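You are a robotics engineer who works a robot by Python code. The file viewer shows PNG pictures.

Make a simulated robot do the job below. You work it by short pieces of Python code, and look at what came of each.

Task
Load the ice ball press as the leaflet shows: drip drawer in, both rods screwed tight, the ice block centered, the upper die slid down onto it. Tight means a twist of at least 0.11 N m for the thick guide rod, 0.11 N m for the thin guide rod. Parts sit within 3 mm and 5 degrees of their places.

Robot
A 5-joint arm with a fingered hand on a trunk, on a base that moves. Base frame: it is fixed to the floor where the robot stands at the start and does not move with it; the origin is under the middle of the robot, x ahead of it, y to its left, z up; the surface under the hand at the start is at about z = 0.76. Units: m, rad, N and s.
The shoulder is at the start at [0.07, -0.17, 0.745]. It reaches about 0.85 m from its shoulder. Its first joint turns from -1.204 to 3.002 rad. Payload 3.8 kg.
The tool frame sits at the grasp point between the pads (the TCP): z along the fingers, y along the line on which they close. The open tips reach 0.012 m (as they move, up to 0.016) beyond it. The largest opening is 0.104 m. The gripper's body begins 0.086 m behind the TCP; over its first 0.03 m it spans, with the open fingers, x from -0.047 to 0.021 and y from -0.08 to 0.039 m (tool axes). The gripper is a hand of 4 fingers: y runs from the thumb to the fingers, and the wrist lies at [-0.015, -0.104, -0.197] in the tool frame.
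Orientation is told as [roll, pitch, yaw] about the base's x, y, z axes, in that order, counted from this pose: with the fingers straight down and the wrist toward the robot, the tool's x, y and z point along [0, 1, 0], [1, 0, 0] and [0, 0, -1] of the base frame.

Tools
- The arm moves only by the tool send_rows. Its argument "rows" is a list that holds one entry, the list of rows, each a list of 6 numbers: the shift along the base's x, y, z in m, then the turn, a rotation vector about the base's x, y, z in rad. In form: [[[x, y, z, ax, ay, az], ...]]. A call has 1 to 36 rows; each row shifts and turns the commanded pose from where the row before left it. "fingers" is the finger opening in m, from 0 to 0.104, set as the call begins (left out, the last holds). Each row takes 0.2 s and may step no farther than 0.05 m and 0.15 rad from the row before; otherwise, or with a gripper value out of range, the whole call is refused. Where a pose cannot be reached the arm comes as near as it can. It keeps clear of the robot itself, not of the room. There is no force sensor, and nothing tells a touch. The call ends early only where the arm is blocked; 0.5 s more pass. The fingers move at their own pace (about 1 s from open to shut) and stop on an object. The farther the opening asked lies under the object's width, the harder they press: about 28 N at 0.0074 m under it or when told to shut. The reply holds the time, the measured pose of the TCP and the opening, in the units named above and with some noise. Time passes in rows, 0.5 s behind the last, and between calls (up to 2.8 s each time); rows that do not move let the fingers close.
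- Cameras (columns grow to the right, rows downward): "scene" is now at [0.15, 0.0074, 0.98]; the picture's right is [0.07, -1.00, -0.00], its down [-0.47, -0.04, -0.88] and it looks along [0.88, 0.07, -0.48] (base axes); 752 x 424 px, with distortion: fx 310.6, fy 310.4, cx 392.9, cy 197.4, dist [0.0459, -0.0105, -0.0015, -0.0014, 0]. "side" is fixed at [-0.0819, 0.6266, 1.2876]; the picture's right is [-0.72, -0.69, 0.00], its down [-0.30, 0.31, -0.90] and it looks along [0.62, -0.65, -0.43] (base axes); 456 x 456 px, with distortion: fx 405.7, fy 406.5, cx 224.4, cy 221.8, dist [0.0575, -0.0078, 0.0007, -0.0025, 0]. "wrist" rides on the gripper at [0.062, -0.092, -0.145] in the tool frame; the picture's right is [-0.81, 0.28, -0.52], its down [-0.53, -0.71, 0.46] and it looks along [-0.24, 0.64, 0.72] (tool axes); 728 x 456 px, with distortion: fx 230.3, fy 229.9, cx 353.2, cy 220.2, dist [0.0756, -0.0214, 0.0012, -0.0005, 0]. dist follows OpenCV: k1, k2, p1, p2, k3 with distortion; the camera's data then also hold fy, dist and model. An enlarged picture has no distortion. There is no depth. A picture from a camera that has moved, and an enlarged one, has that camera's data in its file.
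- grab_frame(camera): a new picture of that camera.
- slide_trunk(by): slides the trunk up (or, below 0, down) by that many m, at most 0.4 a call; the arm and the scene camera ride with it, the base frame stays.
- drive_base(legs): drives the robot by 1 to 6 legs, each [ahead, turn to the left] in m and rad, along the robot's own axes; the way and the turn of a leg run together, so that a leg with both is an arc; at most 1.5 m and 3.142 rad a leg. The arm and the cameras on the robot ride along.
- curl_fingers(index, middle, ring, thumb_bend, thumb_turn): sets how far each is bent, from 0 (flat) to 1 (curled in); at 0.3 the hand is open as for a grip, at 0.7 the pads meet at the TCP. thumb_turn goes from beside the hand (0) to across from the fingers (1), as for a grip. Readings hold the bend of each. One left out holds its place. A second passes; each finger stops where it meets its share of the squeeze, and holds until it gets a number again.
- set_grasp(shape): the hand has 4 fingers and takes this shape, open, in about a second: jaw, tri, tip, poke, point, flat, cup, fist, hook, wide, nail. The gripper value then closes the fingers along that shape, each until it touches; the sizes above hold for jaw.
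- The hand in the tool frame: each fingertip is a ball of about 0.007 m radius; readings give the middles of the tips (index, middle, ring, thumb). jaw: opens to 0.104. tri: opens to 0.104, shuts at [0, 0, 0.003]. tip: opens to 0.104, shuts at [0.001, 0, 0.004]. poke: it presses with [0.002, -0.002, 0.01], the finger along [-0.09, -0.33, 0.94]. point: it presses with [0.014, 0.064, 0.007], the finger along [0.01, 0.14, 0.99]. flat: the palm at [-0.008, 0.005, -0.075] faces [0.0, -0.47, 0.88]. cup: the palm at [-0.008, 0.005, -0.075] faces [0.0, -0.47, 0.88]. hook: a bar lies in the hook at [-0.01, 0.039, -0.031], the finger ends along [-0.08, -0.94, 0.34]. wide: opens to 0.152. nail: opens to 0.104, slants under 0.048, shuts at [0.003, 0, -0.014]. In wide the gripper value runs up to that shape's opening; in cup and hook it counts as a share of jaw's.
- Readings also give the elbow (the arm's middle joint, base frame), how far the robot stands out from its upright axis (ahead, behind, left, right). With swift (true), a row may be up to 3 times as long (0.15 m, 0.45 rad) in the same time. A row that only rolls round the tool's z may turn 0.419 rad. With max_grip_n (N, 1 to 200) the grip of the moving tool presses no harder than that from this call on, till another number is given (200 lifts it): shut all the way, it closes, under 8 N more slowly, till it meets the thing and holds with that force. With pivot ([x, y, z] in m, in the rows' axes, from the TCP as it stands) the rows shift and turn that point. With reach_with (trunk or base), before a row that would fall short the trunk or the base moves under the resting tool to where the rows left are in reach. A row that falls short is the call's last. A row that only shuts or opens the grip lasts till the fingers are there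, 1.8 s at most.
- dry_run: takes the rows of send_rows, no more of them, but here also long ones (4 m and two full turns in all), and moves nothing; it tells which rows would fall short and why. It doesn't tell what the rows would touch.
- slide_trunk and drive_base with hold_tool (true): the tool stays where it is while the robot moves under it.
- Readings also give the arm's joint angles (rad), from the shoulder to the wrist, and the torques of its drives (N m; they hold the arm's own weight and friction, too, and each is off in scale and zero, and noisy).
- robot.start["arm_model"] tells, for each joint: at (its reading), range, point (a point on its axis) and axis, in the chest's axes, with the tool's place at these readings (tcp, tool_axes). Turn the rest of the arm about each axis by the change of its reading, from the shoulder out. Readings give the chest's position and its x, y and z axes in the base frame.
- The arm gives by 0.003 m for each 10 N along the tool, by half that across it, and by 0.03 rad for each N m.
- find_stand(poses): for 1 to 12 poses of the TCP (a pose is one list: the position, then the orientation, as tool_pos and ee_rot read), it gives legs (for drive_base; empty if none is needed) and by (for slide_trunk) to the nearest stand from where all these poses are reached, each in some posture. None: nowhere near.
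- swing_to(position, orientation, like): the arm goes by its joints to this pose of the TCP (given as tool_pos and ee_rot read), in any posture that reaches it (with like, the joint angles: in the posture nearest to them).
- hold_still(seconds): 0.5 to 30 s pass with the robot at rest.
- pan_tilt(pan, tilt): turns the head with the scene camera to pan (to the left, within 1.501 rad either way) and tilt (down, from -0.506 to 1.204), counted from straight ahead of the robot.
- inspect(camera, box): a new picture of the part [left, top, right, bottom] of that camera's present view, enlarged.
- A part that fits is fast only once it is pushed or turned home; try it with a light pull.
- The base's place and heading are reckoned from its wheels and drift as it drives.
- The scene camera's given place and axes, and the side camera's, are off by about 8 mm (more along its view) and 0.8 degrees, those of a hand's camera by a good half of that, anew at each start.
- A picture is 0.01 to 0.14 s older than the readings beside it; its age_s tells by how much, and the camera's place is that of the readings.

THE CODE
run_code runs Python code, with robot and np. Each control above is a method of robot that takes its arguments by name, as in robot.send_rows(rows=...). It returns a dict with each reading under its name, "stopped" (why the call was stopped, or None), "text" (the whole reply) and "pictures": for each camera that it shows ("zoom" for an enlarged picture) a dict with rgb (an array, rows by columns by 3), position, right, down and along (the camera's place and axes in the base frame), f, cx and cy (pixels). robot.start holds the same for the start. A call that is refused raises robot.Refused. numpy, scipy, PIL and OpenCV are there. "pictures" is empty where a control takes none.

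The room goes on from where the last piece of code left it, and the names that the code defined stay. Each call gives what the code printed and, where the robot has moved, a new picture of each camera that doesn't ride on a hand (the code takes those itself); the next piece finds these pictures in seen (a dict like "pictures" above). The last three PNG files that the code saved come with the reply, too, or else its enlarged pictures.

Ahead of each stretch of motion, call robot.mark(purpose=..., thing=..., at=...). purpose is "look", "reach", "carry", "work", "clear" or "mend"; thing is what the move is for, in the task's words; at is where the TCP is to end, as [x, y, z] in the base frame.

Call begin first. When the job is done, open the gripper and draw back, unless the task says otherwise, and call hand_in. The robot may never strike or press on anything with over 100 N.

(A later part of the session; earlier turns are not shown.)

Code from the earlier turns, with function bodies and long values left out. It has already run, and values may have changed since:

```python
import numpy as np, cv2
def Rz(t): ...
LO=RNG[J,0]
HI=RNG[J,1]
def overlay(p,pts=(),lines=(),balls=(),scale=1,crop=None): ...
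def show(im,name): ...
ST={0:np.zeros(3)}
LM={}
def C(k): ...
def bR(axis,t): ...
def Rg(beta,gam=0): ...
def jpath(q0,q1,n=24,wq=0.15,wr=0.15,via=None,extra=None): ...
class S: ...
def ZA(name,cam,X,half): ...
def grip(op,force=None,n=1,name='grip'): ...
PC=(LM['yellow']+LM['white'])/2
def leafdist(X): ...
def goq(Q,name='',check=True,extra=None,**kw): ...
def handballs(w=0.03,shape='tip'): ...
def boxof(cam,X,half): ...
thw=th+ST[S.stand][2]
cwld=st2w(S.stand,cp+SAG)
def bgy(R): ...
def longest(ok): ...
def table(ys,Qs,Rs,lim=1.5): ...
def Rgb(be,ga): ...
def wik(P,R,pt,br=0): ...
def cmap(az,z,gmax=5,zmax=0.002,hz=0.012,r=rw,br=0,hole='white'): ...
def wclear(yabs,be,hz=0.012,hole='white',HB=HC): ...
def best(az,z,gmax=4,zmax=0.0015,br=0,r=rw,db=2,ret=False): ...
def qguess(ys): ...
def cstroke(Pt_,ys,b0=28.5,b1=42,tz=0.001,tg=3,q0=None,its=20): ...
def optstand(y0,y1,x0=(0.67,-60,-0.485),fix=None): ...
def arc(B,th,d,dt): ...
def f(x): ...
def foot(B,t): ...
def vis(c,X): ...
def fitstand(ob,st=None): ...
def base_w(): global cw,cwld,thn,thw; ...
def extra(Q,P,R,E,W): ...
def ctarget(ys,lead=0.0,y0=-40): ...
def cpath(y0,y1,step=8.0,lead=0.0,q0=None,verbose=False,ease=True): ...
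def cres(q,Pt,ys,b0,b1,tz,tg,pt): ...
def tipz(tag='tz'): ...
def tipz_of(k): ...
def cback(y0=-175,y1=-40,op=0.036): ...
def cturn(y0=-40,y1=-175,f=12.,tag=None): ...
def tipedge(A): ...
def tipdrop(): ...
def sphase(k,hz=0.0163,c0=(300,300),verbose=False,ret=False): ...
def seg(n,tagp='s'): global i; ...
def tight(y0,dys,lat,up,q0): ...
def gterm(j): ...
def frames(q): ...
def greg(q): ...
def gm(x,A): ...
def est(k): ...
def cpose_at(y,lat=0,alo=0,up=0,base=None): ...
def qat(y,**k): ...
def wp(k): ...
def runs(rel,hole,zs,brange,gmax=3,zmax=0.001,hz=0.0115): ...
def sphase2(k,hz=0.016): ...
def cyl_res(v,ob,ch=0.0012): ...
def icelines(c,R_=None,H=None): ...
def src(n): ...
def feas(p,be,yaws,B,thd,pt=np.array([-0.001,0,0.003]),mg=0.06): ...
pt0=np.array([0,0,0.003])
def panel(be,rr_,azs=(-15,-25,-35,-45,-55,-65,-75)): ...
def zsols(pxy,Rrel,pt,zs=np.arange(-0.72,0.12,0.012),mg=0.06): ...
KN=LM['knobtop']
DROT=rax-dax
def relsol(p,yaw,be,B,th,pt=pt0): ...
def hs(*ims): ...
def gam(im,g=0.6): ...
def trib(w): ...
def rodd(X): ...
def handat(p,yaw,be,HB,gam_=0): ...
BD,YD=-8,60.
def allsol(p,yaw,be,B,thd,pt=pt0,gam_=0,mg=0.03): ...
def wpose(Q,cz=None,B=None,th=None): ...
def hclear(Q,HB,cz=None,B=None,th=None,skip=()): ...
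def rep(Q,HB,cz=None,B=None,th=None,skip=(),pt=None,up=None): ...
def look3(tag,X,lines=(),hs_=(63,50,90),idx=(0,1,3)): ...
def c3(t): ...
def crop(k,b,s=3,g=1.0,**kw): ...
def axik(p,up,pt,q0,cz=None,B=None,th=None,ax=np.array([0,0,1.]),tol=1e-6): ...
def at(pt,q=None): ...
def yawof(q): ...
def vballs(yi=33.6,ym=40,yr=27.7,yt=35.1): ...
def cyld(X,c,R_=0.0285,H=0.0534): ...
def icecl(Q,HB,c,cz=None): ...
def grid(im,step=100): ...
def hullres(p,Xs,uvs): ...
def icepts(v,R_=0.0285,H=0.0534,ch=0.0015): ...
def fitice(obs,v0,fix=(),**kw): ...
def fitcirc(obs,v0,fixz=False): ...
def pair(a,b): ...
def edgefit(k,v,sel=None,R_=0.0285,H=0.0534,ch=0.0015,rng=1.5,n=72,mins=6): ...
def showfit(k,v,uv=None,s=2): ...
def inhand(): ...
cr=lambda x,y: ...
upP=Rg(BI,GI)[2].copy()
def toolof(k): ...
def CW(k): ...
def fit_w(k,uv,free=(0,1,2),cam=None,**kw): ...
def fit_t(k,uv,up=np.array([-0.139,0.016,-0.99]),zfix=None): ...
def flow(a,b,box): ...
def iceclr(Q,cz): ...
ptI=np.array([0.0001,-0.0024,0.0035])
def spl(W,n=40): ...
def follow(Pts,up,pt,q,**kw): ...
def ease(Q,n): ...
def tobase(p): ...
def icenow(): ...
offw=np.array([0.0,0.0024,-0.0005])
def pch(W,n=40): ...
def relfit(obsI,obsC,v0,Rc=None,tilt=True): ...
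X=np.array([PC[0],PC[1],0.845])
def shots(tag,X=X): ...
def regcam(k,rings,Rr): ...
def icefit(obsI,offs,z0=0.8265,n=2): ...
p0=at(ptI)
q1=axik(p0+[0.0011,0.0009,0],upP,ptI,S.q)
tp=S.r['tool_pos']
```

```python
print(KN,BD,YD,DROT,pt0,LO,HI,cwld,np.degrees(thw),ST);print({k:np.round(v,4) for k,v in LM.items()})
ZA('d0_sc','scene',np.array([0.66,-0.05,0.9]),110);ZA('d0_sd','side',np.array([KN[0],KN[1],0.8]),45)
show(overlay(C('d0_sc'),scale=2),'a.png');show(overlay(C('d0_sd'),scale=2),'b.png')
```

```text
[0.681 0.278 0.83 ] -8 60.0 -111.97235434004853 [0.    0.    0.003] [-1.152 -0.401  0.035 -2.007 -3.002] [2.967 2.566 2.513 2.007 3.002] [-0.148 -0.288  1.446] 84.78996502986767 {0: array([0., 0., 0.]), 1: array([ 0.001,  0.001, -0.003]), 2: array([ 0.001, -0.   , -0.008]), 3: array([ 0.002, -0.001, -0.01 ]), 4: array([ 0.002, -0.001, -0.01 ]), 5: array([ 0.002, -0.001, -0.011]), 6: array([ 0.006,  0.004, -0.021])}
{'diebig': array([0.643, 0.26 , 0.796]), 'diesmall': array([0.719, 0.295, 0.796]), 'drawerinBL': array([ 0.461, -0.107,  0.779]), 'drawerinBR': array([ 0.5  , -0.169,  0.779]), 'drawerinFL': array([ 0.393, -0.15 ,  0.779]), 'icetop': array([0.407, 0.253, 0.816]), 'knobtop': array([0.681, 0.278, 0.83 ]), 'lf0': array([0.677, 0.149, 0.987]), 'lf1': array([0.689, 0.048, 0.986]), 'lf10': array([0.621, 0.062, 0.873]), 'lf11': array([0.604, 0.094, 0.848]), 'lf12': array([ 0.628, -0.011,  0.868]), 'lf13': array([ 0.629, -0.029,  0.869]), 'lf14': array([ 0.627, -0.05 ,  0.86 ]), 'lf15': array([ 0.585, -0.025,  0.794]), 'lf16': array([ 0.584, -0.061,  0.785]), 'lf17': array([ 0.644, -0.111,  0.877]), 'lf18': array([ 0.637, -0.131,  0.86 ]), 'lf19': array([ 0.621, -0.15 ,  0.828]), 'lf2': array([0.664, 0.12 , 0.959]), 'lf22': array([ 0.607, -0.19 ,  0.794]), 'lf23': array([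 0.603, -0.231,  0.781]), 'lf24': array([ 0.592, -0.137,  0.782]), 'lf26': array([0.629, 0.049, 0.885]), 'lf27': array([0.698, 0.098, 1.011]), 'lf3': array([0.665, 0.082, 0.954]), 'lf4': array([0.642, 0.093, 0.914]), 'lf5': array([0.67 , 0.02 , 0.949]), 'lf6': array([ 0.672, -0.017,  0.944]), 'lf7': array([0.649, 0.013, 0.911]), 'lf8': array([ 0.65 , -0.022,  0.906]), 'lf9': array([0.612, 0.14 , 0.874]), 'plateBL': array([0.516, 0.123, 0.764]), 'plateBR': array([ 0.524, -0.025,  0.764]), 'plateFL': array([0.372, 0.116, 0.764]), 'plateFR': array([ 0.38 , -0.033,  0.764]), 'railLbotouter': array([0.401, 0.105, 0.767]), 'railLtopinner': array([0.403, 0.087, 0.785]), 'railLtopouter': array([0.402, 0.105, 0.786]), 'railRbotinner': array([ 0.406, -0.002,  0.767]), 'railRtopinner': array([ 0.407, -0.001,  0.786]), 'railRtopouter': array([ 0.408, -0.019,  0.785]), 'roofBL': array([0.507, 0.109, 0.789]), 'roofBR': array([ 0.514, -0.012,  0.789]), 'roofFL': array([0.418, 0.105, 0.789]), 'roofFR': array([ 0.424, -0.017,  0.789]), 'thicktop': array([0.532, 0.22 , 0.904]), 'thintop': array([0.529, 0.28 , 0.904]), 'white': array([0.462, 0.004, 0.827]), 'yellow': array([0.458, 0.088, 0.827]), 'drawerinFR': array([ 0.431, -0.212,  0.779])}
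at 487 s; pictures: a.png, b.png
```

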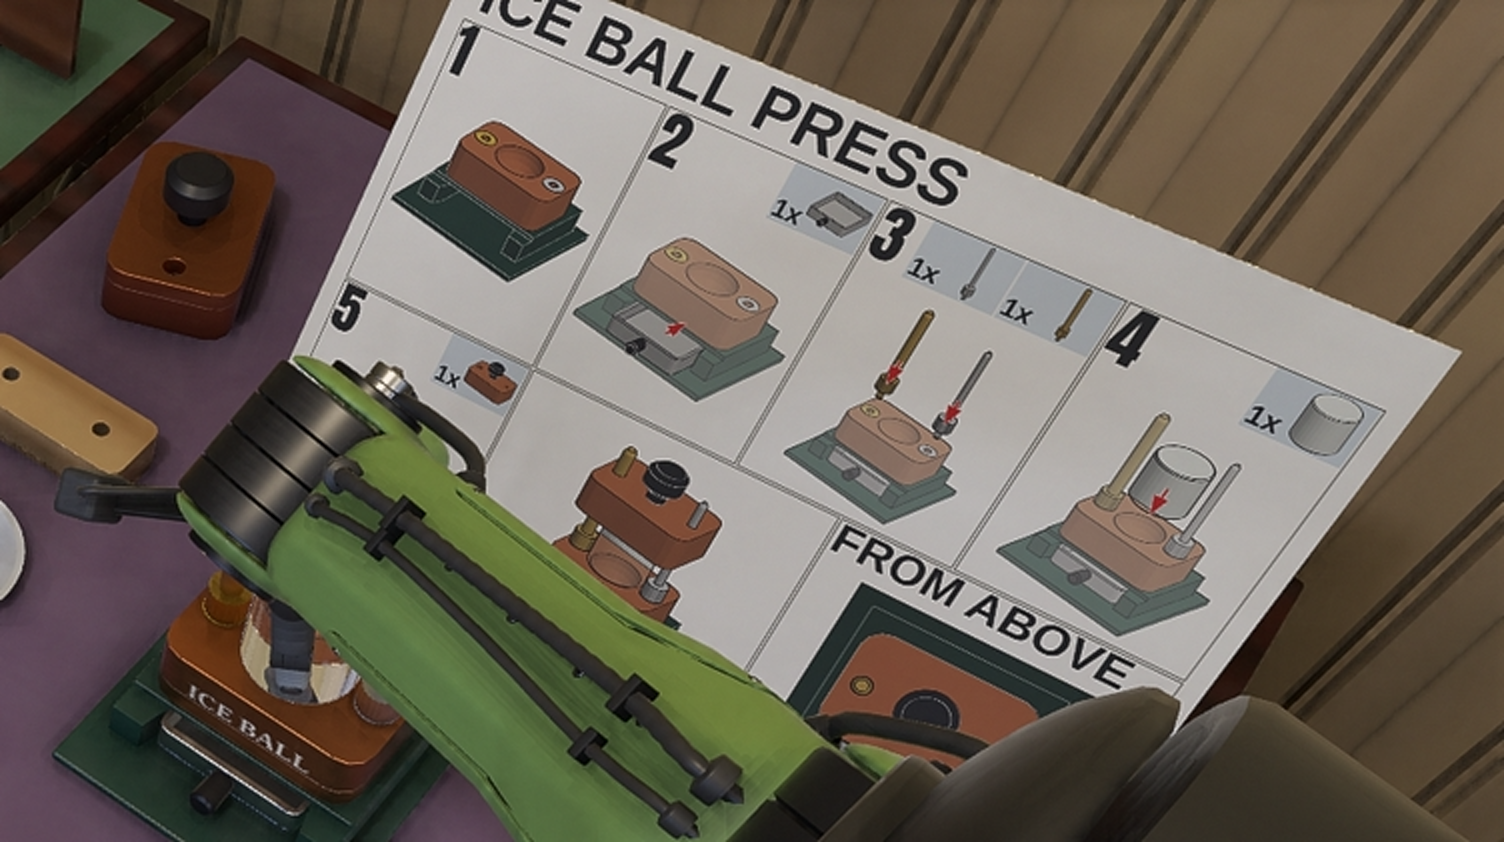

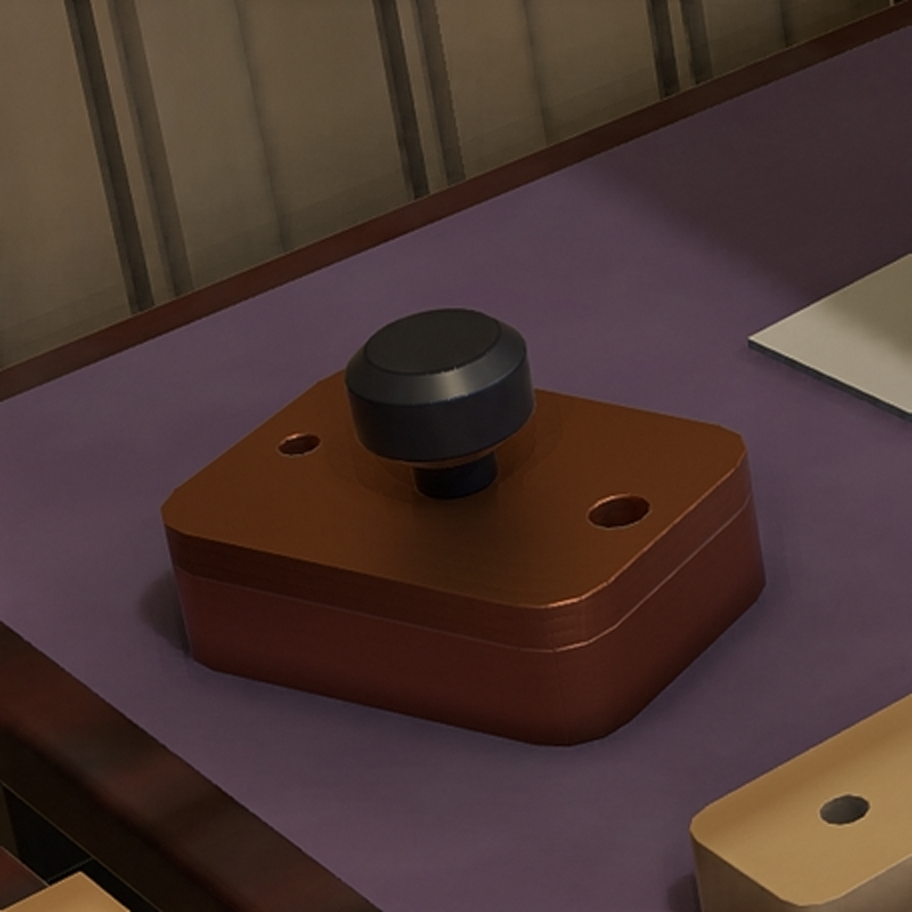

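```python
ptD=np.array([0,0.0009,0.0035])
gx,gy,gt=np.meshgrid(np.arange(-0.30,0.06,0.03),np.arange(-0.50,0.45,0.03),np.radians(np.arange(0,131,5)),indexing='ij')
GB=np.c_[gx.ravel(),gy.ravel()];GT=gt.ravel()
ext=0.31*(abs(np.cos(GT))+abs(np.sin(GT)))*0.9+0.03
ok=GB[:,0]+np.maximum(ext,0.31)<0.29;GB,GT=GB[ok],GT[ok];print(len(GT))
def scan(p,yaw,be,czmax,czmin=0.9):
    i,cz,q=relsol(np.array(p),yaw,be,GB,GT,pt=ptD)
    m=np.minimum(q-LO,HI-q).min(1);g=(cz<czmax)&(cz>czmin)&(m>0.1)
    return i[g],cz[g],q[g]
import time;t0=time.time()
for be in(0,-8):
  for yw in(60,):
    iP,czP,qP=scan([KN[0],KN[1],0.8175],yw,be,1.45);iH,czH,qH=scan([PC[0],PC[1],1.005],yw+DROT,be,1.47)
    print(be,yw,len(iP),len(iH),time.time()-t0)
    if len(iP) and len(iH):
        d=np.linalg.norm(GB[iP][:,None]-GB[iH][None],axis=2)+0.3*abs(GT[iP][:,None]-GT[iH][None])+0.03*abs(qP[:,None]-qH[None]).max(2)
        d0=np.linalg.norm(GB[iP]-cwld[:2],axis=1)+0.3*abs(GT[iP]-thw)
        tot=d+d0[:,None]
        for k in np.argsort(tot.ravel())[:8]:
            a,b=np.unravel_index(k,tot.shape);print('  %.3f'%tot[a,b],GB[iP[a]].round(2),np.degrees(GT[iP[a]]).round(),czP[a].round(3),qP[a].round(2),'|',GB[iH[b]].round(2),np.degrees(GT[iH[b]]).round(),czH[b].round(3),qH[b].round(2))
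```

```text
6304
0 60 194 344 4.95546555519104
  0.507 [-0.09 -0.08] 75.0 1.045 [-1.04  2.15  0.79  0.6   2.37] | [-0.21 -0.2 ] 75.0 1.468 [ 0.4   0.68  1.04 -1.74  1.84]
  0.508 [-0.12 -0.05] 80.0 1.042 [-1.05  1.98  0.6   0.75  2.28] | [-0.18 -0.05] 60.0 1.461 [ 0.17  0.64  1.49 -1.86  1.78]
  0.509 [-0.12 -0.05] 85.0 1.073 [-1.05  1.86  0.58  0.73  2.22] | [-0.18 -0.05] 60.0 1.461 [ 0.17  0.64  1.49 -1.86  1.78]
  0.510 [-0.12 -0.05] 75.0 0.992 [-1.04  2.12  0.56  0.83  2.34] | [-0.18 -0.05] 60.0 1.461 [ 0.17  0.64  1.49 -1.86  1.78]
  0.514 [-0.09 -0.08] 75.0 1.045 [-1.04  2.15  0.79  0.6   2.37] | [-0.18 -0.05] 60.0 1.461 [ 0.17  0.64  1.49 -1.86  1.78]
  0.517 [-0.09 -0.08] 75.0 1.045 [-1.04  2.15  0.79  0.6   2.37] | [-0.21 -0.11] 65.0 1.436 [ 0.32  0.67  1.33 -1.87  1.75]
  0.521 [-0.06 -0.08] 85.0 1.156 [-1.05  1.85  0.95  0.35  2.22] | [-0.15 -0.26] 80.0 1.467 [ 0.37  0.64  1.14 -1.87  1.95]
  0.529 [-0.09 -0.08] 75.0 1.045 [-1.04  2.15  0.79  0.6   2.37] | [-0.24 -0.2 ] 75.0 1.435 [ 0.49  0.73  0.97 -1.74  1.77]
-8 60 292 238 9.601487874984741
  0.604 [-0.12 -0.05] 110.0 0.923 [ 1.96  1.65  0.44 -1.45 -0.94] | [-0.3  -0.05] 110.0 0.967 [ 0.96  1.99  0.42 -1.9   0.82]
  0.605 [-0.12 -0.05] 110.0 0.923 [ 1.96  1.65  0.44 -1.45 -0.94] | [-0.3  -0.02] 110.0 0.958 [ 0.96  2.04  0.39 -1.87  0.77]
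  0.610 [-0.12 -0.05] 110.0 0.923 [ 1.96  1.65  0.44 -1.45 -0.94] | [-0.27  0.07] 110.0 0.905 [ 0.99  2.21  0.43 -1.89  0.59]
  0.633 [-0.15  0.04] 105.0 0.979 [ 2.07  1.71  0.33 -1.36 -1.11] | [-0.27  0.13] 105.0 0.904 [ 1.03  2.21  0.49 -1.89  0.52]
  0.635 [-0.15  0.04] 105.0 0.979 [ 2.07  1.71  0.33 -1.36 -1.11] | [-0.27  0.07] 110.0 0.905 [ 0.99  2.21  0.43 -1.89  0.59]
  0.638 [-0.15  0.04] 105.0 0.979 [ 2.07  1.71  0.33 -1.36 -1.11] | [-0.3   0.04] 105.0 0.942 [ 1.    2.05  0.48 -1.9   0.69]
  0.640 [-0.15  0.04] 105.0 0.979 [ 2.07  1.71  0.33 -1.36 -1.11] | [-0.3   0.07] 105.0 0.942 [ 1.01  2.09  0.44 -1.85  0.65]
  0.641 [-0.12 -0.02] 105.0 1.183 [-1.03  1.35  0.4   0.63  1.94] | [-0.3   0.04] 105.0 0.942 [ 1.    2.05  0.48 -1.9   0.69]
at 487 s; pictures: none, as the robot has not moved
```

```python
HBo=trib(0.066);HBc=trib(0.050);HBr=trib(0.058)
def hand_w(p,yaw,be,ga,HB):
    R=Rz(np.radians(yaw))@Rg(be,ga);return np.array(p)+(HB[:,:3]-ptD)@R.T
for be in(6,0,-4,-8,-12):
  for ga in(0,-4,4):
    s=''
    for yw in(50,55,60,65,70,75):
        lf=min((leafdist(hand_w([KN[0],KN[1],z],yw,be,ga,HBo))-HBo[:,3]).min() for z in np.arange(0.8175,1.02,0.02))
        rc=(rodd(hand_w([PC[0],PC[1],0.936],yw+DROT,be,ga,HBc))-HBc[:,3]).min();ro=(rodd(hand_w([PC[0],PC[1],0.936],yw+DROT,be,ga,HBr))-HBr[:,3]).min()
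        s+=' | %d: leaf %3.0f rod %4.1f %4.1f'%(yw,lf*1e3,rc*1e3,ro*1e3)
    print(be,ga,s)
```

```text
6 0  | 50: leaf  -8 rod -0.2 -2.5 | 55: leaf -16 rod  1.1 -0.4 | 60: leaf -25 rod  3.0  2.2 | 65: leaf -33 rod  5.2  5.0 | 70: leaf -41 rod  7.6  7.9 | 75: leaf -50 rod 10.2 10.8
6 -4  | 50: leaf  -5 rod  1.0 -1.0 | 55: leaf -14 rod  2.1  0.7 | 60: leaf -22 rod  3.7  2.9 | 65: leaf -31 rod  5.7  5.5 | 70: leaf -40 rod  8.0  8.2 | 75: leaf -50 rod 10.4 11.0
6 4  | 50: leaf  -9 rod -1.6 -3.1 | 55: leaf -16 rod  0.0 -0.8 | 60: leaf -23 rod  2.2  1.9 | 65: leaf -30 rod  4.8  4.8 | 70: leaf -35 rod  7.5  7.8 | 75: leaf -38 rod 10.1 10.9
0 0  | 50: leaf  11 rod  0.7 -1.4 | 55: leaf   3 rod  2.2  0.8 | 60: leaf  -6 rod  4.1  3.3 | 65: leaf -14 rod  6.3  6.1 | 70: leaf -22 rod  8.7  8.8 | 75: leaf -30 rod 11.2 11.5
0 -4  | 50: leaf   8 rod  2.1 -0.1 | 55: leaf   3 rod  3.3  1.6 | 60: leaf  -6 rod  4.9  3.7 | 65: leaf -14 rod  6.9  6.2 | 70: leaf -23 rod  9.0  8.8 | 75: leaf -31 rod 11.2 11.4
0 4  | 50: leaf  11 rod -0.1 -2.3 | 55: leaf   4 rod  1.5  0.1 | 60: leaf  -3 rod  3.5  2.9 | 65: leaf -10 rod  5.9  5.8 | 70: leaf -17 rod  8.4  8.8 | 75: leaf -23 rod 11.1 11.5
-4 0  | 50: leaf  22 rod  1.4 -0.5 | 55: leaf  15 rod  2.9  1.6 | 60: leaf   7 rod  4.8  4.0 | 65: leaf  -1 rod  7.1  6.5 | 70: leaf  -9 rod  9.3  9.1 | 75: leaf -17 rod 11.5 11.6
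-4 -4  | 50: leaf  16 rod  2.8  0.2 | 55: leaf  11 rod  4.0  1.9 | 60: leaf   6 rod  5.5  4.1 | 65: leaf  -3 rod  7.3  6.5 | 70: leaf -11 rod  9.3  9.1 | 75: leaf -20 rod 11.6 11.6
-4 4  | 50: leaf  24 rod  0.4 -1.6 | 55: leaf  17 rod  2.1  0.8 | 60: leaf  10 rod  4.2  3.6 | 65: leaf   3 rod  6.6  6.4 | 70: leaf  -4 rod  9.2  9.1 | 75: leaf -11 rod 11.5 11.6
-8 0  | 50: leaf  31 rod  2.2  0.2 | 55: leaf  26 rod  3.7  2.1 | 60: leaf  19 rod  5.6  4.3 | 65: leaf  11 rod  7.5  6.8 | 70: leaf   3 rod  9.7  9.1 | 75: leaf  -5 rod 11.7 11.6
-8 -4  | 50: leaf  26 rod  3.3  0.6 | 55: leaf  20 rod  4.4  2.4 | 60: leaf  14 rod  5.9  4.5 | 65: leaf   9 rod  7.7  6.9 | 70: leaf   0 rod  9.8  9.2 | 75: leaf  -8 rod 11.7 11.6
-8 4  | 50: leaf  37 rod  1.1 -0.9 | 55: leaf  30 rod  2.8  1.6 | 60: leaf  23 rod  5.0  4.3 | 65: leaf  15 rod  7.4  6.8 | 70: leaf   8 rod  9.6  9.1 | 75: leaf   1 rod 11.7 11.6
-12 0  | 50: leaf  40 rod  2.9  0.5 | 55: leaf  34 rod  4.4  2.5 | 60: leaf  29 rod  6.0  4.7 | 65: leaf  23 rod  7.9  6.9 | 70: leaf  15 rod  9.9  9.2 | 75: leaf   7 rod 11.8 11.7
-12 -4  | 50: leaf  35 rod  2.7  1.1 | 55: leaf  28 rod  4.8  2.9 | 60: leaf  22 rod  6.3  4.9 | 65: leaf  16 rod  8.2  7.0 | 70: leaf  11 rod  9.9  9.2 | 75: leaf   3 rod 11.8 11.7
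-12 4  | 50: leaf  46 rod  1.8 -0.0 | 55: leaf  41 rod  3.6  2.3 | 60: leaf  35 rod  5.8  4.7 | 65: leaf  27 rod  7.8  6.9 | 70: leaf  20 rod  9.9  9.2 | 75: leaf  12 rod 11.8 11.7
at 487 s; pictures: none, as the robot has not moved
```

```python
def relsolg(p,yaw,be,ga,B,th,pt=ptD,zs=np.arange(-0.52,-0.2,0.012)):
    d=np.asarray(p)[:2]-B;c,s=np.cos(th),np.sin(th);pxy=np.c_[c*d[:,0]+s*d[:,1],-s*d[:,0]+c*d[:,1]]
    i,z,q=zsols(pxy,bR([0,0,1],np.radians(yaw)-th)@Rg(be,ga),pt,zs=zs);return i,p[2]-z,q
def arcs(B,th,ds,ts):
    D,T=np.meshgrid(ds,np.radians(ts),indexing='ij');D,T=D.ravel(),T.ravel()
    return B+(D*np.sinc(T/2/np.pi))[:,None]*np.c_[np.cos(th+T/2),np.sin(th+T/2)],th+T,D,T
# hover region first
gx,gy,gt=np.meshgrid(np.arange(-0.26,0.0,0.02),np.arange(-0.44,0.2,0.02),np.radians(np.arange(30,106,2.5)),indexing='ij')
GB=np.c_[gx.ravel(),gy.ravel()];GT=gt.ravel()
for be,ga,yw in((-8,0,60),(-10,0,62),(-12,0,65),(-12,4,65),(-8,4,62),(-8,-4,60)):
    i,cz,q=relsolg([PC[0],PC[1],1.005],yw+DROT,be,ga,GB,GT,zs=np.arange(-0.49,-0.25,0.012))
    m=np.minimum(q-LO,HI-q).min(1);g=(cz<1.475)&(m>0.1);i,cz,q,m=i[g],cz[g],q[g],m[g]
    print(be,ga,yw,len(i))
    for y0 in np.arange(-0.4,0.2,0.1):
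        s=np.where(abs(GB[i,1]-y0)<0.011)[0]
        if len(s):
            k=s[np.argmax(GB[i[s],0]+0.05*m[s])];print('    ',GB[i[k]].round(2),np.degrees(GT[i[k]]).round(1),cz[k].round(3),q[k].round(2),len(s))
```

```text
-8 0 60 188
     [-0.06 -0.4 ] 95.0 1.466 [ 0.62  0.64  0.72 -1.89  1.99] 6
     [-0.14 -0.3 ] 85.0 1.46 [ 0.53  0.66  0.87 -1.88  1.86] 9
     [-0.22 -0.2 ] 77.5 1.46 [ 0.53  0.72  0.8  -1.74  1.71] 6
     [-0.24 -0.1 ] 67.5 1.451 [ 0.44  0.71  1.01 -1.77  1.62] 2
     [-0.2  0. ] 57.5 1.475 [ 0.24  0.65  1.31 -1.82  1.62] 4
     [-0.14  0.1 ] 47.5 1.474 [ 0.04  0.63  1.64 -1.88  1.59] 8
-10 0 62 186
     [-0.08 -0.4 ] 97.5 1.473 [ 0.68  0.7   0.52 -1.76  1.92] 7
     [-0.16 -0.3 ] 87.5 1.473 [ 0.59  0.71  0.66 -1.74  1.79] 11
     [-0.22 -0.2 ] 77.5 1.444 [ 0.53  0.74  0.84 -1.78  1.65] 5
     [-0.22 -0.1 ] 67.5 1.463 [ 0.39  0.69  1.07 -1.8   1.61] 4
     [-0.18  0.  ] 57.5 1.472 [ 0.2   0.64  1.4  -1.88  1.59] 5
     [-0.16  0.1 ] 47.5 1.46 [ 0.11  0.65  1.58 -1.89  1.5 ] 7
-12 0 65 193
     [-0.08 -0.4 ] 97.5 1.462 [ 0.67  0.71  0.57 -1.81  1.85] 5
     [-0.16 -0.3 ] 87.5 1.461 [ 0.58  0.72  0.7  -1.78  1.72] 10
     [-0.2 -0.2] 77.5 1.463 [ 0.48  0.71  0.89 -1.79  1.63] 6
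     [-0.2 -0.1] 67.5 1.468 [ 0.34  0.67  1.15 -1.84  1.58] 4
     [-0.2  0. ] 57.5 1.449 [ 0.26  0.68  1.36 -1.89  1.48] 4
     [-0.18  0.1 ] 47.5 1.44 [ 0.17  0.68  1.54 -1.89  1.4 ] 6
-12 4 65 182
     [-0.06 -0.4 ] 92.5 1.461 [ 0.66  0.62  0.71 -1.87  1.85] 7
     [-0.12 -0.3 ] 82.5 1.472 [ 0.54  0.6   0.89 -1.87  1.75] 10
     [-0.22 -0.2 ] 75.0 1.439 [ 0.6   0.71  0.82 -1.77  1.54] 4
     [-0.22 -0.1 ] 65.0 1.462 [ 0.46  0.65  1.03 -1.78  1.49] 3
     [-0.2  0. ] 55.0 1.464 [ 0.32  0.62  1.29 -1.83  1.43] 4
     [-0.14  0.1 ] 45.0 1.47 [ 0.12  0.6   1.6  -1.89  1.41] 7
-8 4 62 185
     [-0.08 -0.4 ] 92.5 1.47 [ 0.68  0.63  0.64 -1.79  1.92] 6
     [-0.16 -0.3 ] 82.5 1.458 [ 0.61  0.66  0.79 -1.79  1.77] 9
     [-0.18 -0.2 ] 72.5 1.471 [ 0.47  0.62  1.02 -1.82  1.71] 6
     [-0.2 -0.1] 62.5 1.443 [ 0.41  0.62  1.23 -1.89  1.58] 3
     [-0.24  0.  ] 55.0 1.461 [ 0.41  0.64  1.13 -1.72  1.46] 2
     [-0.22  0.1 ] 45.0 1.459 [ 0.32  0.63  1.3  -1.73  1.37] 4
-8 -4 60 199
     [-0.08 -0.4 ] 100.0 1.465 [ 0.62  0.73  0.57 -1.82  1.99] 7
     [-0.16 -0.3 ] 90.0 1.47 [ 0.53  0.74  0.69 -1.78  1.87] 10
     [-0.2 -0.2] 80.0 1.474 [ 0.42  0.72  0.89 -1.78  1.79] 7
     [-0.22 -0.1 ] 70.0 1.462 [ 0.33  0.72  1.11 -1.82  1.71] 4
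     [-0.2  0. ] 60.0 1.459 [ 0.19  0.7   1.38 -1.88  1.66] 5
     [-0.18  0.1 ] 50.0 1.449 [ 0.09  0.71  1.56 -1.88  1.58] 7
at 487 s; pictures: none, as the robot has not moved
```

```python
def plan2(be,ga,yw,show_=6,czp=1.12):
    B1,T1,D1,A1=arcs(cwld[:2],thw,np.arange(0.16,0.50,0.03),np.arange(-42,31,3.))
    i,cz,q=relsolg([KN[0],KN[1],0.8175],yw,be,ga,B1,T1,zs=np.arange(-0.66,-0.25,0.012))
    m=np.minimum(q-LO,HI-q).min(1);g=(cz<1.45)&(cz>czp)&(m>0.1)&(q[:,0]<0.8);i,cz,q=i[g],cz[g],q[g]
    out=[]
    for a,czP,qP in zip(i,cz,q):
        if B1[a,0]>0.0: continue
        B2,T2,D2,A2=arcs(B1[a],T1[a],np.arange(-0.46,0.01,0.03),np.arange(-45,31,1.5))
        f=(B2[:,0]<-0.05)&(abs(np.degrees(T2)-(60-85*B2[:,1]))<9);B2,T2,D2,A2=B2[f],T2[f],D2[f],A2[f]
        if not len(T2): continue
        j,c2,q2=relsolg([PC[0],PC[1],1.005],yw+DROT,be,ga,B2,T2,zs=np.arange(-0.49,-0.36,0.012))
        m2=np.minimum(q2-LO,HI-q2).min(1)
        for b,c_,q_,m_ in zip(j,c2,q2,m2):
            if c_<1.472 and m_>0.11:
                out.append((D1[a]+abs(D2[b])+0.3*(abs(A1[a])+abs(A2[b]))+0.5*(1.45-czP),D1[a],np.degrees(A1[a]),B1[a],czP,qP,D2[b],np.degrees(A2[b]),B2[b],np.degrees(T2[b]),c_,q_))
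    out.sort(key=lambda o:o[0]);print(be,ga,yw,len(i),len(out))
    for o in out[:show_]: print('  %.3f arc %.2f %.0f'%o[:3],o[3].round(3),'%.3f'%o[4],o[5].round(2),'| arc %.2f %.1f'%o[6:8],o[8].round(3),'%.1f %.3f'%o[9:11],o[11].round(2))
    return out
t0=time.time()
for a in((-8,0,60),(-10,0,62),(-12,0,65),(-8,4,62),(-8,-4,60)): plan2(*a);print(time.time()-t0)
```

```text
-8 0 60 62 108
  0.790 arc 0.46 -3 [-0.094  0.169] 1.266 [-0.91  1.37  0.88  0.35  1.59] | arc -0.01 -40.5 [-0.099  0.16 ] 41.3 1.470 [-0.07  0.64  1.81 -1.89  1.57]
  0.827 arc 0.49 -6 [-0.078  0.197] 1.282 [-0.9   1.35  0.96  0.3   1.52] | arc -0.01 -40.5 [-0.083  0.188] 38.3 1.469 [-0.11  0.65  1.86 -1.88  1.56]
  0.907 arc 0.49 3 [-0.116  0.201] 1.260 [-0.88  1.24  0.56  0.6   1.54] | arc -0.07 -45.0 [-0.145  0.139] 42.8 1.453 [ 0.07  0.65  1.67 -1.89  1.51]
  0.911 arc 0.49 0 [-0.103  0.2  ] 1.273 [-0.89  1.27  0.71  0.49  1.53] | arc -0.16 -33.0 [-0.162  0.053] 51.8 1.468 [ 0.12  0.64  1.54 -1.9   1.61]
  0.919 arc 0.34 -6 [-0.099  0.048] 1.189 [-1.04  1.76  1.02  0.25  1.95] | arc -0.37 9.0 [-0.143 -0.319] 87.8 1.465 [ 0.58  0.69  0.74 -1.81  1.86]
  0.921 arc 0.49 3 [-0.116  0.201] 1.260 [-0.88  1.24  0.56  0.6   1.54] | arc -0.10 -42.0 [-0.155  0.111] 45.8 1.457 [ 0.1   0.65  1.62 -1.89  1.54]
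0.5360338687896729
-10 0 62 69 165
  0.804 arc 0.46 0 [-0.106  0.17 ] 1.266 [-0.9   1.32  0.77  0.42  1.53] | arc -0.04 -40.5 [-0.123  0.135] 44.3 1.469 [-0.    0.64  1.71 -1.89  1.53]
  0.826 arc 0.49 -3 [-0.091  0.198] 1.284 [-0.89  1.3   0.85  0.37  1.46] | arc -0.01 -43.5 [-0.096  0.19 ] 38.3 1.464 [-0.07  0.65  1.82 -1.88  1.48]
  0.838 arc 0.43 6 [-0.131  0.141] 1.232 [-0.92  1.31  0.55  0.58  1.61] | arc -0.04 -43.5 [-0.145  0.105] 47.3 1.469 [ 0.06  0.64  1.62 -1.88  1.53]
  0.839 arc 0.40 9 [-0.143  0.111] 1.201 [-0.95  1.34  0.45  0.65  1.69] | arc -0.04 -43.5 [-0.155  0.074] 50.3 1.470 [ 0.1   0.64  1.57 -1.89  1.55]
  0.840 arc 0.46 3 [-0.118  0.171] 1.257 [-0.9   1.29  0.64  0.52  1.54] | arc -0.04 -43.5 [-0.134  0.135] 44.3 1.469 [ 0.03  0.65  1.67 -1.87  1.51]
  0.841 arc 0.49 -3 [-0.091  0.198] 1.284 [-0.89  1.3   0.85  0.37  1.46] | arc -0.04 -40.5 [-0.109  0.164] 41.3 1.469 [-0.04  0.65  1.76 -1.88  1.51]
1.1569993495941162
-12 0 65 72 296
  0.727 arc 0.31 0 [-0.12   0.021] 1.178 [-1.04  1.69  0.86  0.34  1.86] | arc -0.25 -6.0 [-0.155 -0.227] 78.8 1.469 [ 0.43  0.65  1.02 -1.89  1.71]
  0.729 arc 0.31 -3 [-0.112  0.02 ] 1.176 [-1.05  1.76  0.94  0.29  1.89] | arc -0.25 -3.0 [-0.154 -0.227] 78.8 1.471 [ 0.42  0.65  1.03 -1.89  1.71]
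  0.731 arc 0.31 -6 [-0.104  0.019] 1.171 [-1.05  1.83  1.01  0.24  1.91] | arc -0.25 0.0 [-0.152 -0.227] 78.8 1.472 [ 0.42  0.65  1.03 -1.9   1.72]
  0.742 arc 0.31 0 [-0.12   0.021] 1.178 [-1.04  1.69  0.86  0.34  1.86] | arc -0.28 -3.0 [-0.152 -0.257] 81.8 1.463 [ 0.48  0.67  0.94 -1.88  1.72]
  0.743 arc 0.31 -3 [-0.112  0.02 ] 1.176 [-1.05  1.76  0.94  0.29  1.89] | arc -0.28 0.0 [-0.152 -0.257] 81.8 1.464 [ 0.47  0.67  0.94 -1.88  1.72]
  0.756 arc 0.31 0 [-0.12   0.021] 1.178 [-1.04  1.69  0.86  0.34  1.86] | arc -0.31 0.0 [-0.148 -0.288] 84.8 1.452 [ 0.53  0.69  0.88 -1.89  1.73]
2.035338878631592
-8 4 62 38 139
  0.837 arc 0.46 0 [-0.106  0.17 ] 1.248 [-0.99  1.4   0.76  0.49  1.65] | arc -0.04 -45.0 [-0.124  0.136] 39.8 1.460 [ 0.08  0.59  1.71 -1.89  1.44]
  0.851 arc 0.46 0 [-0.106  0.17 ] 1.248 [-0.99  1.4   0.76  0.49  1.65] | arc -0.07 -42.0 [-0.136  0.109] 42.8 1.466 [ 0.11  0.59  1.65 -1.88  1.47]
  0.865 arc 0.46 0 [-0.106  0.17 ] 1.248 [-0.99  1.4   0.76  0.49  1.65] | arc -0.10 -39.0 [-0.147  0.081] 45.8 1.471 [ 0.13  0.59  1.59 -1.87  1.5 ]
  0.887 arc 0.49 -3 [-0.091  0.198] 1.267 [-0.98  1.38  0.84  0.43  1.59] | arc -0.07 -42.0 [-0.124  0.139] 39.8 1.468 [ 0.07  0.59  1.7  -1.86  1.45]
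  0.888 arc 0.43 6 [-0.131  0.141] 1.207 [-1.02  1.38  0.52  0.67  1.73] | arc -0.07 -45.0 [-0.157  0.078] 45.8 1.462 [ 0.17  0.59  1.57 -1.88  1.48]
  0.889 arc 0.46 3 [-0.118  0.171] 1.235 [-1.    1.36  0.63  0.59  1.66] | arc -0.07 -45.0 [-0.147  0.109] 42.8 1.465 [ 0.13  0.59  1.61 -1.86  1.45]
2.3071529865264893
-8 -4 60 73 178
  0.720 arc 0.25 3 [-0.132 -0.039] 1.132 [-1.03  1.73  0.73  0.42  2.05] | arc -0.28 3.0 [-0.135 -0.319] 90.8 1.466 [ 0.52  0.71  0.77 -1.85  1.91]
  0.721 arc 0.25 6 [-0.138 -0.038] 1.130 [-1.03  1.67  0.64  0.49  2.04] | arc -0.28 0.0 [-0.134 -0.318] 90.8 1.468 [ 0.52  0.71  0.77 -1.84  1.91]
  0.721 arc 0.25 0 [-0.125 -0.039] 1.130 [-1.03  1.79  0.81  0.37  2.07] | arc -0.28 6.0 [-0.136 -0.319] 90.8 1.465 [ 0.52  0.72  0.77 -1.85  1.9 ]
  0.755 arc 0.25 -3 [-0.119 -0.04 ] 1.125 [-1.03  1.87  0.87  0.33  2.1 ] | arc -0.28 9.0 [-0.137 -0.319] 90.8 1.463 [ 0.52  0.72  0.77 -1.85  1.9 ]
  0.766 arc 0.25 3 [-0.132 -0.039] 1.132 [-1.03  1.73  0.73  0.42  2.05] | arc -0.31 6.0 [-0.127 -0.348] 93.8 1.448 [ 0.57  0.74  0.72 -1.87  1.9 ]
  0.767 arc 0.25 6 [-0.138 -0.038] 1.130 [-1.03  1.67  0.64  0.49  2.04] | arc -0.31 3.0 [-0.126 -0.348] 93.8 1.451 [ 0.57  0.74  0.72 -1.86  1.91]
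2.9195477962493896
at 487 s; pictures: none, as the robot has not moved
```

```python
BD,YD=-12.,65.
B1,T1=arc(cwld[:2],thw,0.32,0.0)
i,cz,q=relsolg([KN[0],KN[1],0.8175],YD,BD,0,B1[None],np.array([T1]),zs=np.arange(-0.66,-0.2,0.004));print(B1,cz,q)
k=np.argmin(q[:,0]);qP,czP=q[k],cz[k]
upD=Rg(BD,0)[2];print(upD)
HBt=handballs(0.072)
icC=np.array([PC[0]+0.0008,PC[1]-0.0003,0.8265])
def ex1(Q,P,R,E,W):
    Pw,Rw,Ew,Ww=wpose(Q[1:-1]);X=Pw[:,None]+np.einsum('nij,kj->nki',Rw,HBt[:,:3])+offw
    dr_=(rodd(X)-HBt[:,3]);di=cyld(X,icC)-HBt[:,3];dl=leafdist(X)-HBt[:,3]
    h=np.clip((Pw[:,2]-0.8715)/0.03,0,1)[:,None]
    return np.r_[3*np.maximum(0,0.007+0.006*h-dr_).ravel(),3*np.maximum(0,0.006+0.008*h-di).ravel(),2*np.maximum(0,0.05-dl).ravel()]
p0=at(ptI);Qa=follow(p0+np.outer(np.linspace(0,1,9),[0,0,0.09]),upP,ptI,S.q)
via=np.vstack([Qa,Qa[-1]+(qP-Qa[-1])*np.linspace(0,1,17)[1:,None]])
Qo=jpath(S.q,qP,24,via=via,extra=ex1)
rep(Qo,HBt,skip=('ice',),pt=ptI);print((icecl(Qo,HBt,icC-offw)*1e3).round(0))
```

```text
[-0.119  0.031] [1.185] [[-1.03   1.661  0.864  0.337  1.833]]
[-0.208 -0.    -0.978]
0 [0.462 0.044 0.867] b -8.0 g -1.1 yaw 19.8 [ 0.05  0.66  1.07 -0.95  1.11] rods 8 
1 [0.458 0.046 0.876] b -6.7 g -2.6 yaw 21.8 [-0.01  0.67  1.15 -0.94  1.14] rods 8 
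2 [0.456 0.048 0.888] b -5.7 g -4.3 yaw 23.8 [-0.06  0.7   1.23 -0.94  1.16] rods 9 
3 [0.47  0.051 0.905] b -4.8 g -7.0 yaw 25.6 [-0.09  0.74  1.27 -0.9   1.19] rods 15 
4 [0.482 0.051 0.915] b -3.8 g -9.1 yaw 27.2 [-0.12  0.78  1.28 -0.84  1.21] rods 21 
5 [0.493 0.052 0.925] b -2.9 g -11.1 yaw 28.9 [-0.15  0.81  1.28 -0.79  1.24] rods 14 
6 [0.505 0.052 0.935] b -2.1 g -12.9 yaw 30.5 [-0.17  0.85  1.28 -0.73  1.27] rods 10 
7 [0.516 0.05  0.945] b -1.7 g -14.5 yaw 32.5 [-0.21  0.89  1.28 -0.67  1.29] rods 11 
8 [0.525 0.043 0.952] b -1.8 g -15.6 yaw 34.8 [-0.26  0.93  1.29 -0.61  1.32] rods 15 
9 [0.534 0.036 0.959] b -2.0 g -16.4 yaw 37.1 [-0.3   0.98  1.28 -0.54  1.36] rods 26 
10 [0.543 0.03  0.967] b -2.3 g -17.0 yaw 39.4 [-0.35  1.02  1.28 -0.48  1.39] rods 38 
11 [0.552 0.023 0.975] b -2.7 g -17.2 yaw 41.8 [-0.4   1.07  1.27 -0.42  1.42] rods 52 
12 [0.56  0.017 0.983] b -3.2 g -17.2 yaw 44.2 [-0.44  1.11  1.26 -0.36  1.45] rods 65 
13 [0.569 0.011 0.991] b -3.8 g -17.0 yaw 46.5 [-0.49  1.16  1.24 -0.3   1.49] rods 79 
14 [0.577 0.005 0.999] b -4.4 g -16.5 yaw 48.7 [-0.54  1.21  1.22 -0.24  1.52] leaf 78 
15 [ 0.585 -0.001  1.007] b -5.1 g -15.7 yaw 50.9 [-0.58  1.26  1.2  -0.18  1.55] leaf 77 
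16 [ 0.593 -0.007  1.016] b -5.7 g -14.7 yaw 53.0 [-0.63  1.31  1.18 -0.13  1.59] leaf 75 
17 [ 0.6   -0.012  1.024] b -6.5 g -13.4 yaw 55.0 [-0.68  1.35  1.15 -0.07  1.62] leaf 74 
18 [ 0.608 -0.018  1.032] b -7.2 g -11.9 yaw 56.9 [-0.73  1.4   1.12 -0.01  1.65] leaf 72 
19 [ 0.615 -0.023  1.04 ] b -8.0 g -10.3 yaw 58.6 [-0.78  1.45  1.08  0.05  1.69] leaf 70 
20 [ 0.623 -0.027  1.049] b -8.7 g -8.5 yaw 60.2 [-0.83  1.49  1.04  0.11  1.72] leaf 69 
21 [ 0.63  -0.032  1.057] b -9.5 g -6.5 yaw 61.6 [-0.88  1.54  1.    0.16  1.75] leaf 67 
22 [ 0.637 -0.036  1.065] b -10.3 g -4.4 yaw 62.9 [-0.93  1.58  0.96  0.22  1.78] leaf 66 
23 [ 0.644 -0.041  1.073] b -11.2 g -2.2 yaw 64.0 [-0.98  1.62  0.91  0.28  1.81] leaf 66 
24 [ 0.651 -0.045  1.082] b -12.0 g 0.1 yaw 64.9 [-1.03  1.66  0.86  0.34  1.83] leaf 67 
[  4.   7.   8.  13.  21.  29.  38.  47.  54.  64.  76.  88. 101. 115. 129. 143. 157. 171. 185. 199. 212. 226. 239. 253. 266.]
at 487 s; pictures: none, as the robot has not moved
```

```python
def ex1(Q,P,R,E,W):
    Pw,Rw,Ew,Ww=wpose(Q[1:-1]);X=Pw[:,None]+np.einsum('nij,kj->nki',Rw,HBt[:,:3])+offw
    dr_=(rodd(X)-HBt[:,3]);di=cyld(X,icC)-HBt[:,3];dl=leafdist(X)-HBt[:,3]
    c=Pw+Rw@ptI;h=np.clip((c[:,2]-0.89)/0.04,0,1)[:,None]
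    hold=np.clip((0.925-c[:,2])/0.03,0,1)[:,None]*(c[:,:2]-p0[:2])
    return np.r_[3*np.maximum(0,0.009+0.012*h-dr_).ravel(),3*np.maximum(0,0.008+0.012*h-di).ravel(),2*np.maximum(0,0.05-dl).ravel(),2*hold.ravel()]
via=np.vstack([Qa,Qa[-1]+(qP-Qa[-1])*np.linspace(0,1,25)[1:,None]])
Qo=jpath(S.q,qP,32,via=via,extra=ex1)
rep(Qo,HBt,skip=('ice',),pt=ptI);print((icecl(Qo,HBt,icC-offw)*1e3).round(0))
```

```text
0 [0.462 0.044 0.867] b -8.0 g -1.1 yaw 19.8 [ 0.05  0.66  1.07 -0.95  1.11] rods 8 
1 [0.459 0.043 0.877] b -7.7 g -2.3 yaw 21.6 [-0.    0.68  1.15 -0.96  1.13] rods 7 
2 [0.46  0.044 0.888] b -7.3 g -3.8 yaw 23.3 [-0.04  0.7   1.22 -0.96  1.14] rods 7 
3 [0.462 0.045 0.898] b -6.6 g -5.3 yaw 25.0 [-0.08  0.72  1.26 -0.95  1.16] rods 8 
4 [0.466 0.047 0.908] b -5.9 g -6.9 yaw 26.5 [-0.11  0.75  1.31 -0.92  1.18] rods 13 
5 [0.473 0.05  0.919] b -5.0 g -8.7 yaw 27.8 [-0.13  0.78  1.33 -0.89  1.2 ] rods 23 
6 [0.481 0.053 0.928] b -4.1 g -10.3 yaw 29.0 [-0.15  0.81  1.34 -0.86  1.23] rods 21 
7 [0.488 0.055 0.937] b -3.3 g -11.8 yaw 30.3 [-0.17  0.84  1.35 -0.82  1.25] rods 19 
8 [0.495 0.058 0.946] b -2.5 g -13.2 yaw 31.5 [-0.19  0.86  1.35 -0.78  1.27] rods 19 
9 [0.503 0.057 0.954] b -2.2 g -14.5 yaw 32.9 [-0.22  0.9   1.36 -0.73  1.29] rods 19 
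10 [0.511 0.053 0.96 ] b -2.2 g -15.4 yaw 34.6 [-0.25  0.93  1.36 -0.69  1.32] rods 20 
11 [0.518 0.048 0.965] b -2.4 g -16.1 yaw 36.3 [-0.29  0.96  1.35 -0.64  1.34] rods 22 
12 [0.526 0.043 0.969] b -2.6 g -16.7 yaw 38.0 [-0.32  1.    1.35 -0.59  1.36] rods 28 
13 [0.533 0.038 0.974] b -2.8 g -17.0 yaw 39.7 [-0.35  1.03  1.34 -0.54  1.39] rods 35 
14 [0.54  0.033 0.979] b -3.1 g -17.3 yaw 41.5 [-0.39  1.06  1.33 -0.5   1.41] rods 43 
15 [0.547 0.028 0.985] b -3.5 g -17.4 yaw 43.2 [-0.42  1.1   1.32 -0.45  1.44] rods 53 
16 [0.554 0.023 0.99 ] b -3.9 g -17.3 yaw 45.0 [-0.46  1.13  1.3  -0.4   1.46] rods 62 
17 [0.56  0.019 0.995] b -4.3 g -17.1 yaw 46.7 [-0.49  1.17  1.29 -0.35  1.49] rods 72 
18 [0.567 0.014 1.   ] b -4.7 g -16.7 yaw 48.3 [-0.53  1.21  1.27 -0.31  1.51] rods 83 
19 [0.574 0.009 1.006] b -5.2 g -16.2 yaw 50.0 [-0.56  1.24  1.25 -0.26  1.54] leaf 84 
20 [0.58  0.004 1.012] b -5.7 g -15.6 yaw 51.6 [-0.6   1.28  1.23 -0.21  1.56] leaf 82 
21 [ 0.587 -0.     1.017] b -6.2 g -14.8 yaw 53.1 [-0.63  1.31  1.21 -0.17  1.59] leaf 80 
22 [ 0.593 -0.004  1.023] b -6.7 g -13.9 yaw 54.6 [-0.66  1.35  1.19 -0.12  1.61] leaf 78 
23 [ 0.599 -0.009  1.028] b -7.2 g -12.9 yaw 56.0 [-0.7   1.38  1.16 -0.07  1.64] leaf 77 
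24 [ 0.605 -0.013  1.034] b -7.7 g -11.8 yaw 57.3 [-0.74  1.41  1.13 -0.03  1.66] leaf 75 
25 [ 0.611 -0.017  1.04 ] b -8.2 g -10.6 yaw 58.6 [-0.77  1.45  1.11  0.02  1.68] leaf 73 
26 [ 0.617 -0.021  1.046] b -8.7 g -9.3 yaw 59.7 [-0.81  1.48  1.08  0.07  1.71] leaf 71 
27 [ 0.623 -0.026  1.052] b -9.2 g -7.9 yaw 60.8 [-0.84  1.51  1.04  0.11  1.73] leaf 70 
28 [ 0.629 -0.029  1.058] b -9.7 g -6.4 yaw 61.8 [-0.88  1.54  1.01  0.16  1.75] leaf 68 
29 [ 0.635 -0.033  1.064] b -10.3 g -4.8 yaw 62.7 [-0.92  1.57  0.98  0.2   1.77] leaf 67 
30 [ 0.64  -0.037  1.07 ] b -10.9 g -3.2 yaw 63.6 [-0.95  1.6   0.94  0.25  1.79] leaf 66 
31 [ 0.645 -0.041  1.076] b -11.4 g -1.6 yaw 64.3 [-0.99  1.63  0.9   0.29  1.81] leaf 66 
32 [ 0.651 -0.045  1.082] b -12.0 g 0.1 yaw 64.9 [-1.03  1.66  0.86  0.34  1.83] leaf 67 
[  4.   6.   7.  10.  17.  25.  33.  41.  49.  56.  61.  66.  71.  78.  86.  94. 103. 112. 122. 132. 142. 153. 163. 173. 184. 194. 204. 215. 225. 235. 246. 256. 266.]
at 487 s; pictures: none, as the robot has not moved
```

```python
HBw=trib(0.118)
print('drive')
for d in np.arange(0,0.33,0.04):
    B,T=arc(cwld[:2],thw,d,0);D=hclear(qP[None],HBw,S.cz,B,T,('ice',));print(round(d,2),{k:round(float(v[0])*1e3) for k,v in D.items() if v[0]<0.15})
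print('descent')
for cz in np.linspace(S.cz,czP,7):
    D=hclear(qP[None],HBw,cz,B1,T1,('ice',));Pw,Rw,Ew,Ww=wpose(qP,cz,B1,T1);print(round(cz,3),{k:round(float(v[0])*1e3) for k,v in D.items() if v[0]<0.15},Ew[0].round(3),Ww[0].round(3))
i,cz,q=relsolg([PC[0],PC[1],1.005],YD+DROT,BD,0,cwld[None,:2],np.array([thw]),zs=np.arange(-0.6,-0.2,0.004));print(cz,q)
qH,czH=q[0],cz[0]
def lev(Q,P,R,E,W): return 3*np.cross(R[1:-1]@upD,[0,0,1.])[:,:2].ravel()
Ql=jpath(qP,qH,30,extra=lev)
rep(Ql,HBc,1.465,B1,T1,skip=('ice',),pt=ptD,up=upD)
```

```text
drive
0.0 {'leaf': 59}
0.04 {'leaf': 56}
0.08 {'leaf': 53}
0.12 {'leaf': 51}
0.16 {'leaf': 50}
0.2 {'leaf': 64}
0.24 {'leaf': 69}
0.28 {'leaf': 67}
0.32 {'leaf': 83}
descent
1.451 {'leaf': 83} [0.397 0.096 1.44 ] [0.612 0.193 1.281]
1.406 {'leaf': 62} [0.397 0.096 1.396] [0.612 0.193 1.237]
1.362 {'leaf': 54} [0.397 0.096 1.352] [0.612 0.193 1.193]
1.318 {'leaf': 51} [0.397 0.096 1.307] [0.612 0.193 1.149]
1.274 {'table': 133, 'leaf': 45, 'stand': 144} [0.397 0.096 1.263] [0.612 0.193 1.104]
1.229 {'table': 89, 'leaf': 31, 'stand': 112} [0.397 0.096 1.219] [0.612 0.193 1.06 ]
1.185 {'table': 45, 'leaf': 23, 'stand': 90, 'rods': 117} [0.397 0.096 1.175] [0.612 0.193 1.016]
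[1.452] [[ 0.527  0.688  0.877 -1.886  1.727]]
0 [0.681 0.277 1.096] b -12.0 g 0.1 yaw 64.9 [-1.03  1.66  0.86  0.34  1.83] leaf 108 tilt 0.1
1 [0.669 0.271 1.077] b -12.0 g 0.0 yaw 64.7 [-1.02  1.63  0.93  0.27  1.8 ] leaf 97 tilt 0.0
2 [0.655 0.265 1.058] b -12.0 g 0.0 yaw 64.4 [-1.    1.59  1.    0.2   1.77] leaf 90 tilt 0.0
3 [0.641 0.259 1.041] b -12.0 g -0.0 yaw 63.9 [-0.99  1.56  1.06  0.13  1.74] leaf 88 tilt 0.0
4 [0.626 0.252 1.024] b -12.0 g -0.0 yaw 63.3 [-0.98  1.52  1.12  0.06  1.7 ] leaf 88 tilt 0.0
5 [0.61  0.245 1.008] b -12.0 g -0.0 yaw 62.5 [-0.97  1.48  1.18 -0.01  1.67] leaf 89 tilt 0.0
6 [0.594 0.238 0.993] b -12.0 g -0.0 yaw 61.6 [-0.95  1.43  1.24 -0.07  1.64] leaf 92 tilt 0.0
7 [0.577 0.231 0.978] b -12.0 g -0.0 yaw 60.4 [-0.94  1.38  1.3  -0.14  1.6 ] leaf 96 tilt 0.0
8 [0.56  0.224 0.965] b -12.0 g -0.0 yaw 59.0 [-0.92  1.33  1.35 -0.21  1.57] leaf 99 tilt 0.0
9 [0.542 0.217 0.952] b -12.0 g -0.0 yaw 57.4 [-0.9   1.28  1.4  -0.29  1.53] leaf 101 tilt 0.0
10 [0.525 0.211 0.939] b -12.0 g -0.0 yaw 55.4 [-0.87  1.21  1.44 -0.36  1.49] rods 93 tilt 0.0
11 [0.508 0.206 0.927] b -12.0 g -0.0 yaw 53.0 [-0.84  1.15  1.48 -0.43  1.45] rods 81 tilt 0.0
12 [0.492 0.203 0.915] b -12.0 g -0.0 yaw 50.1 [-0.8   1.08  1.51 -0.51  1.41] rods 75 tilt 0.0
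13 [0.477 0.202 0.903] b -12.0 g -0.0 yaw 46.6 [-0.75  1.01  1.53 -0.6   1.38] rods 76 tilt 0.0
14 [0.465 0.205 0.892] b -12.0 g -0.0 yaw 42.3 [-0.69  0.93  1.54 -0.68  1.35] rods 85 tilt 0.0
15 [0.455 0.213 0.883] b -12.0 g -0.0 yaw 37.4 [-0.61  0.86  1.53 -0.78  1.32] rods 95 tilt 0.0
16 [0.449 0.225 0.877] b -12.0 g -0.0 yaw 32.0 [-0.53  0.81  1.51 -0.87  1.32] stand 94 tilt 0.0
17 [0.447 0.238 0.875] b -12.0 g -0.0 yaw 26.5 [-0.45  0.76  1.49 -0.97  1.32] stand 91 tilt 0.0
18 [0.447 0.252 0.875] b -12.0 g -0.0 yaw 20.8 [-0.37  0.73  1.46 -1.06  1.33] stand 90 tilt 0.0
19 [0.448 0.266 0.878] b -12.0 g -0.0 yaw 15.2 [-0.29  0.7   1.42 -1.15  1.35] stand 91 tilt 0.0
20 [0.45  0.28  0.884] b -12.0 g -0.0 yaw 9.5 [-0.21  0.68  1.39 -1.23  1.37] stand 94 tilt 0.0
21 [0.454 0.294 0.891] b -12.0 g -0.0 yaw 3.8 [-0.13  0.67  1.34 -1.31  1.4 ] stand 99 tilt 0.0
22 [0.457 0.306 0.9  ] b -12.0 g -0.0 yaw -1.9 [-0.05  0.66  1.3  -1.39  1.43] stand 108 tilt 0.0
23 [0.462 0.318 0.911] b -12.0 g -0.0 yaw -7.5 [ 0.03  0.65  1.25 -1.46  1.46] stand 119 tilt 0.0
24 [0.466 0.328 0.923] b -12.0 g -0.0 yaw -13.2 [ 0.11  0.65  1.2  -1.53  1.49] stand 132 tilt 0.0
25 [0.47  0.337 0.936] b -12.0 g -0.0 yaw -18.8 [ 0.18  0.65  1.15 -1.6   1.53] stand 146 tilt 0.0
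26 [0.474 0.345 0.951] b -12.0 g -0.0 yaw -24.5 [ 0.25  0.66  1.09 -1.66  1.56] stand 161 tilt 0.0
27 [0.479 0.352 0.966] b -12.0 g -0.0 yaw -30.1 [ 0.32  0.66  1.04 -1.72  1.6 ] stand 177 tilt 0.0
28 [0.483 0.357 0.983] b -12.0 g -0.0 yaw -35.7 [ 0.39  0.67  0.99 -1.78  1.64] stand 194 tilt 0.0
29 [0.486 0.362 1.   ] b -12.0 g -0.0 yaw -41.4 [ 0.46  0.68  0.93 -1.83  1.68] stand 210 tilt 0.0
30 [0.489 0.365 1.017] b -12.0 g -0.0 yaw -47.0 [ 0.53  0.69  0.88 -1.89  1.73] stand 228 tilt 0.0
at 487 s; pictures: none, as the robot has not moved
```

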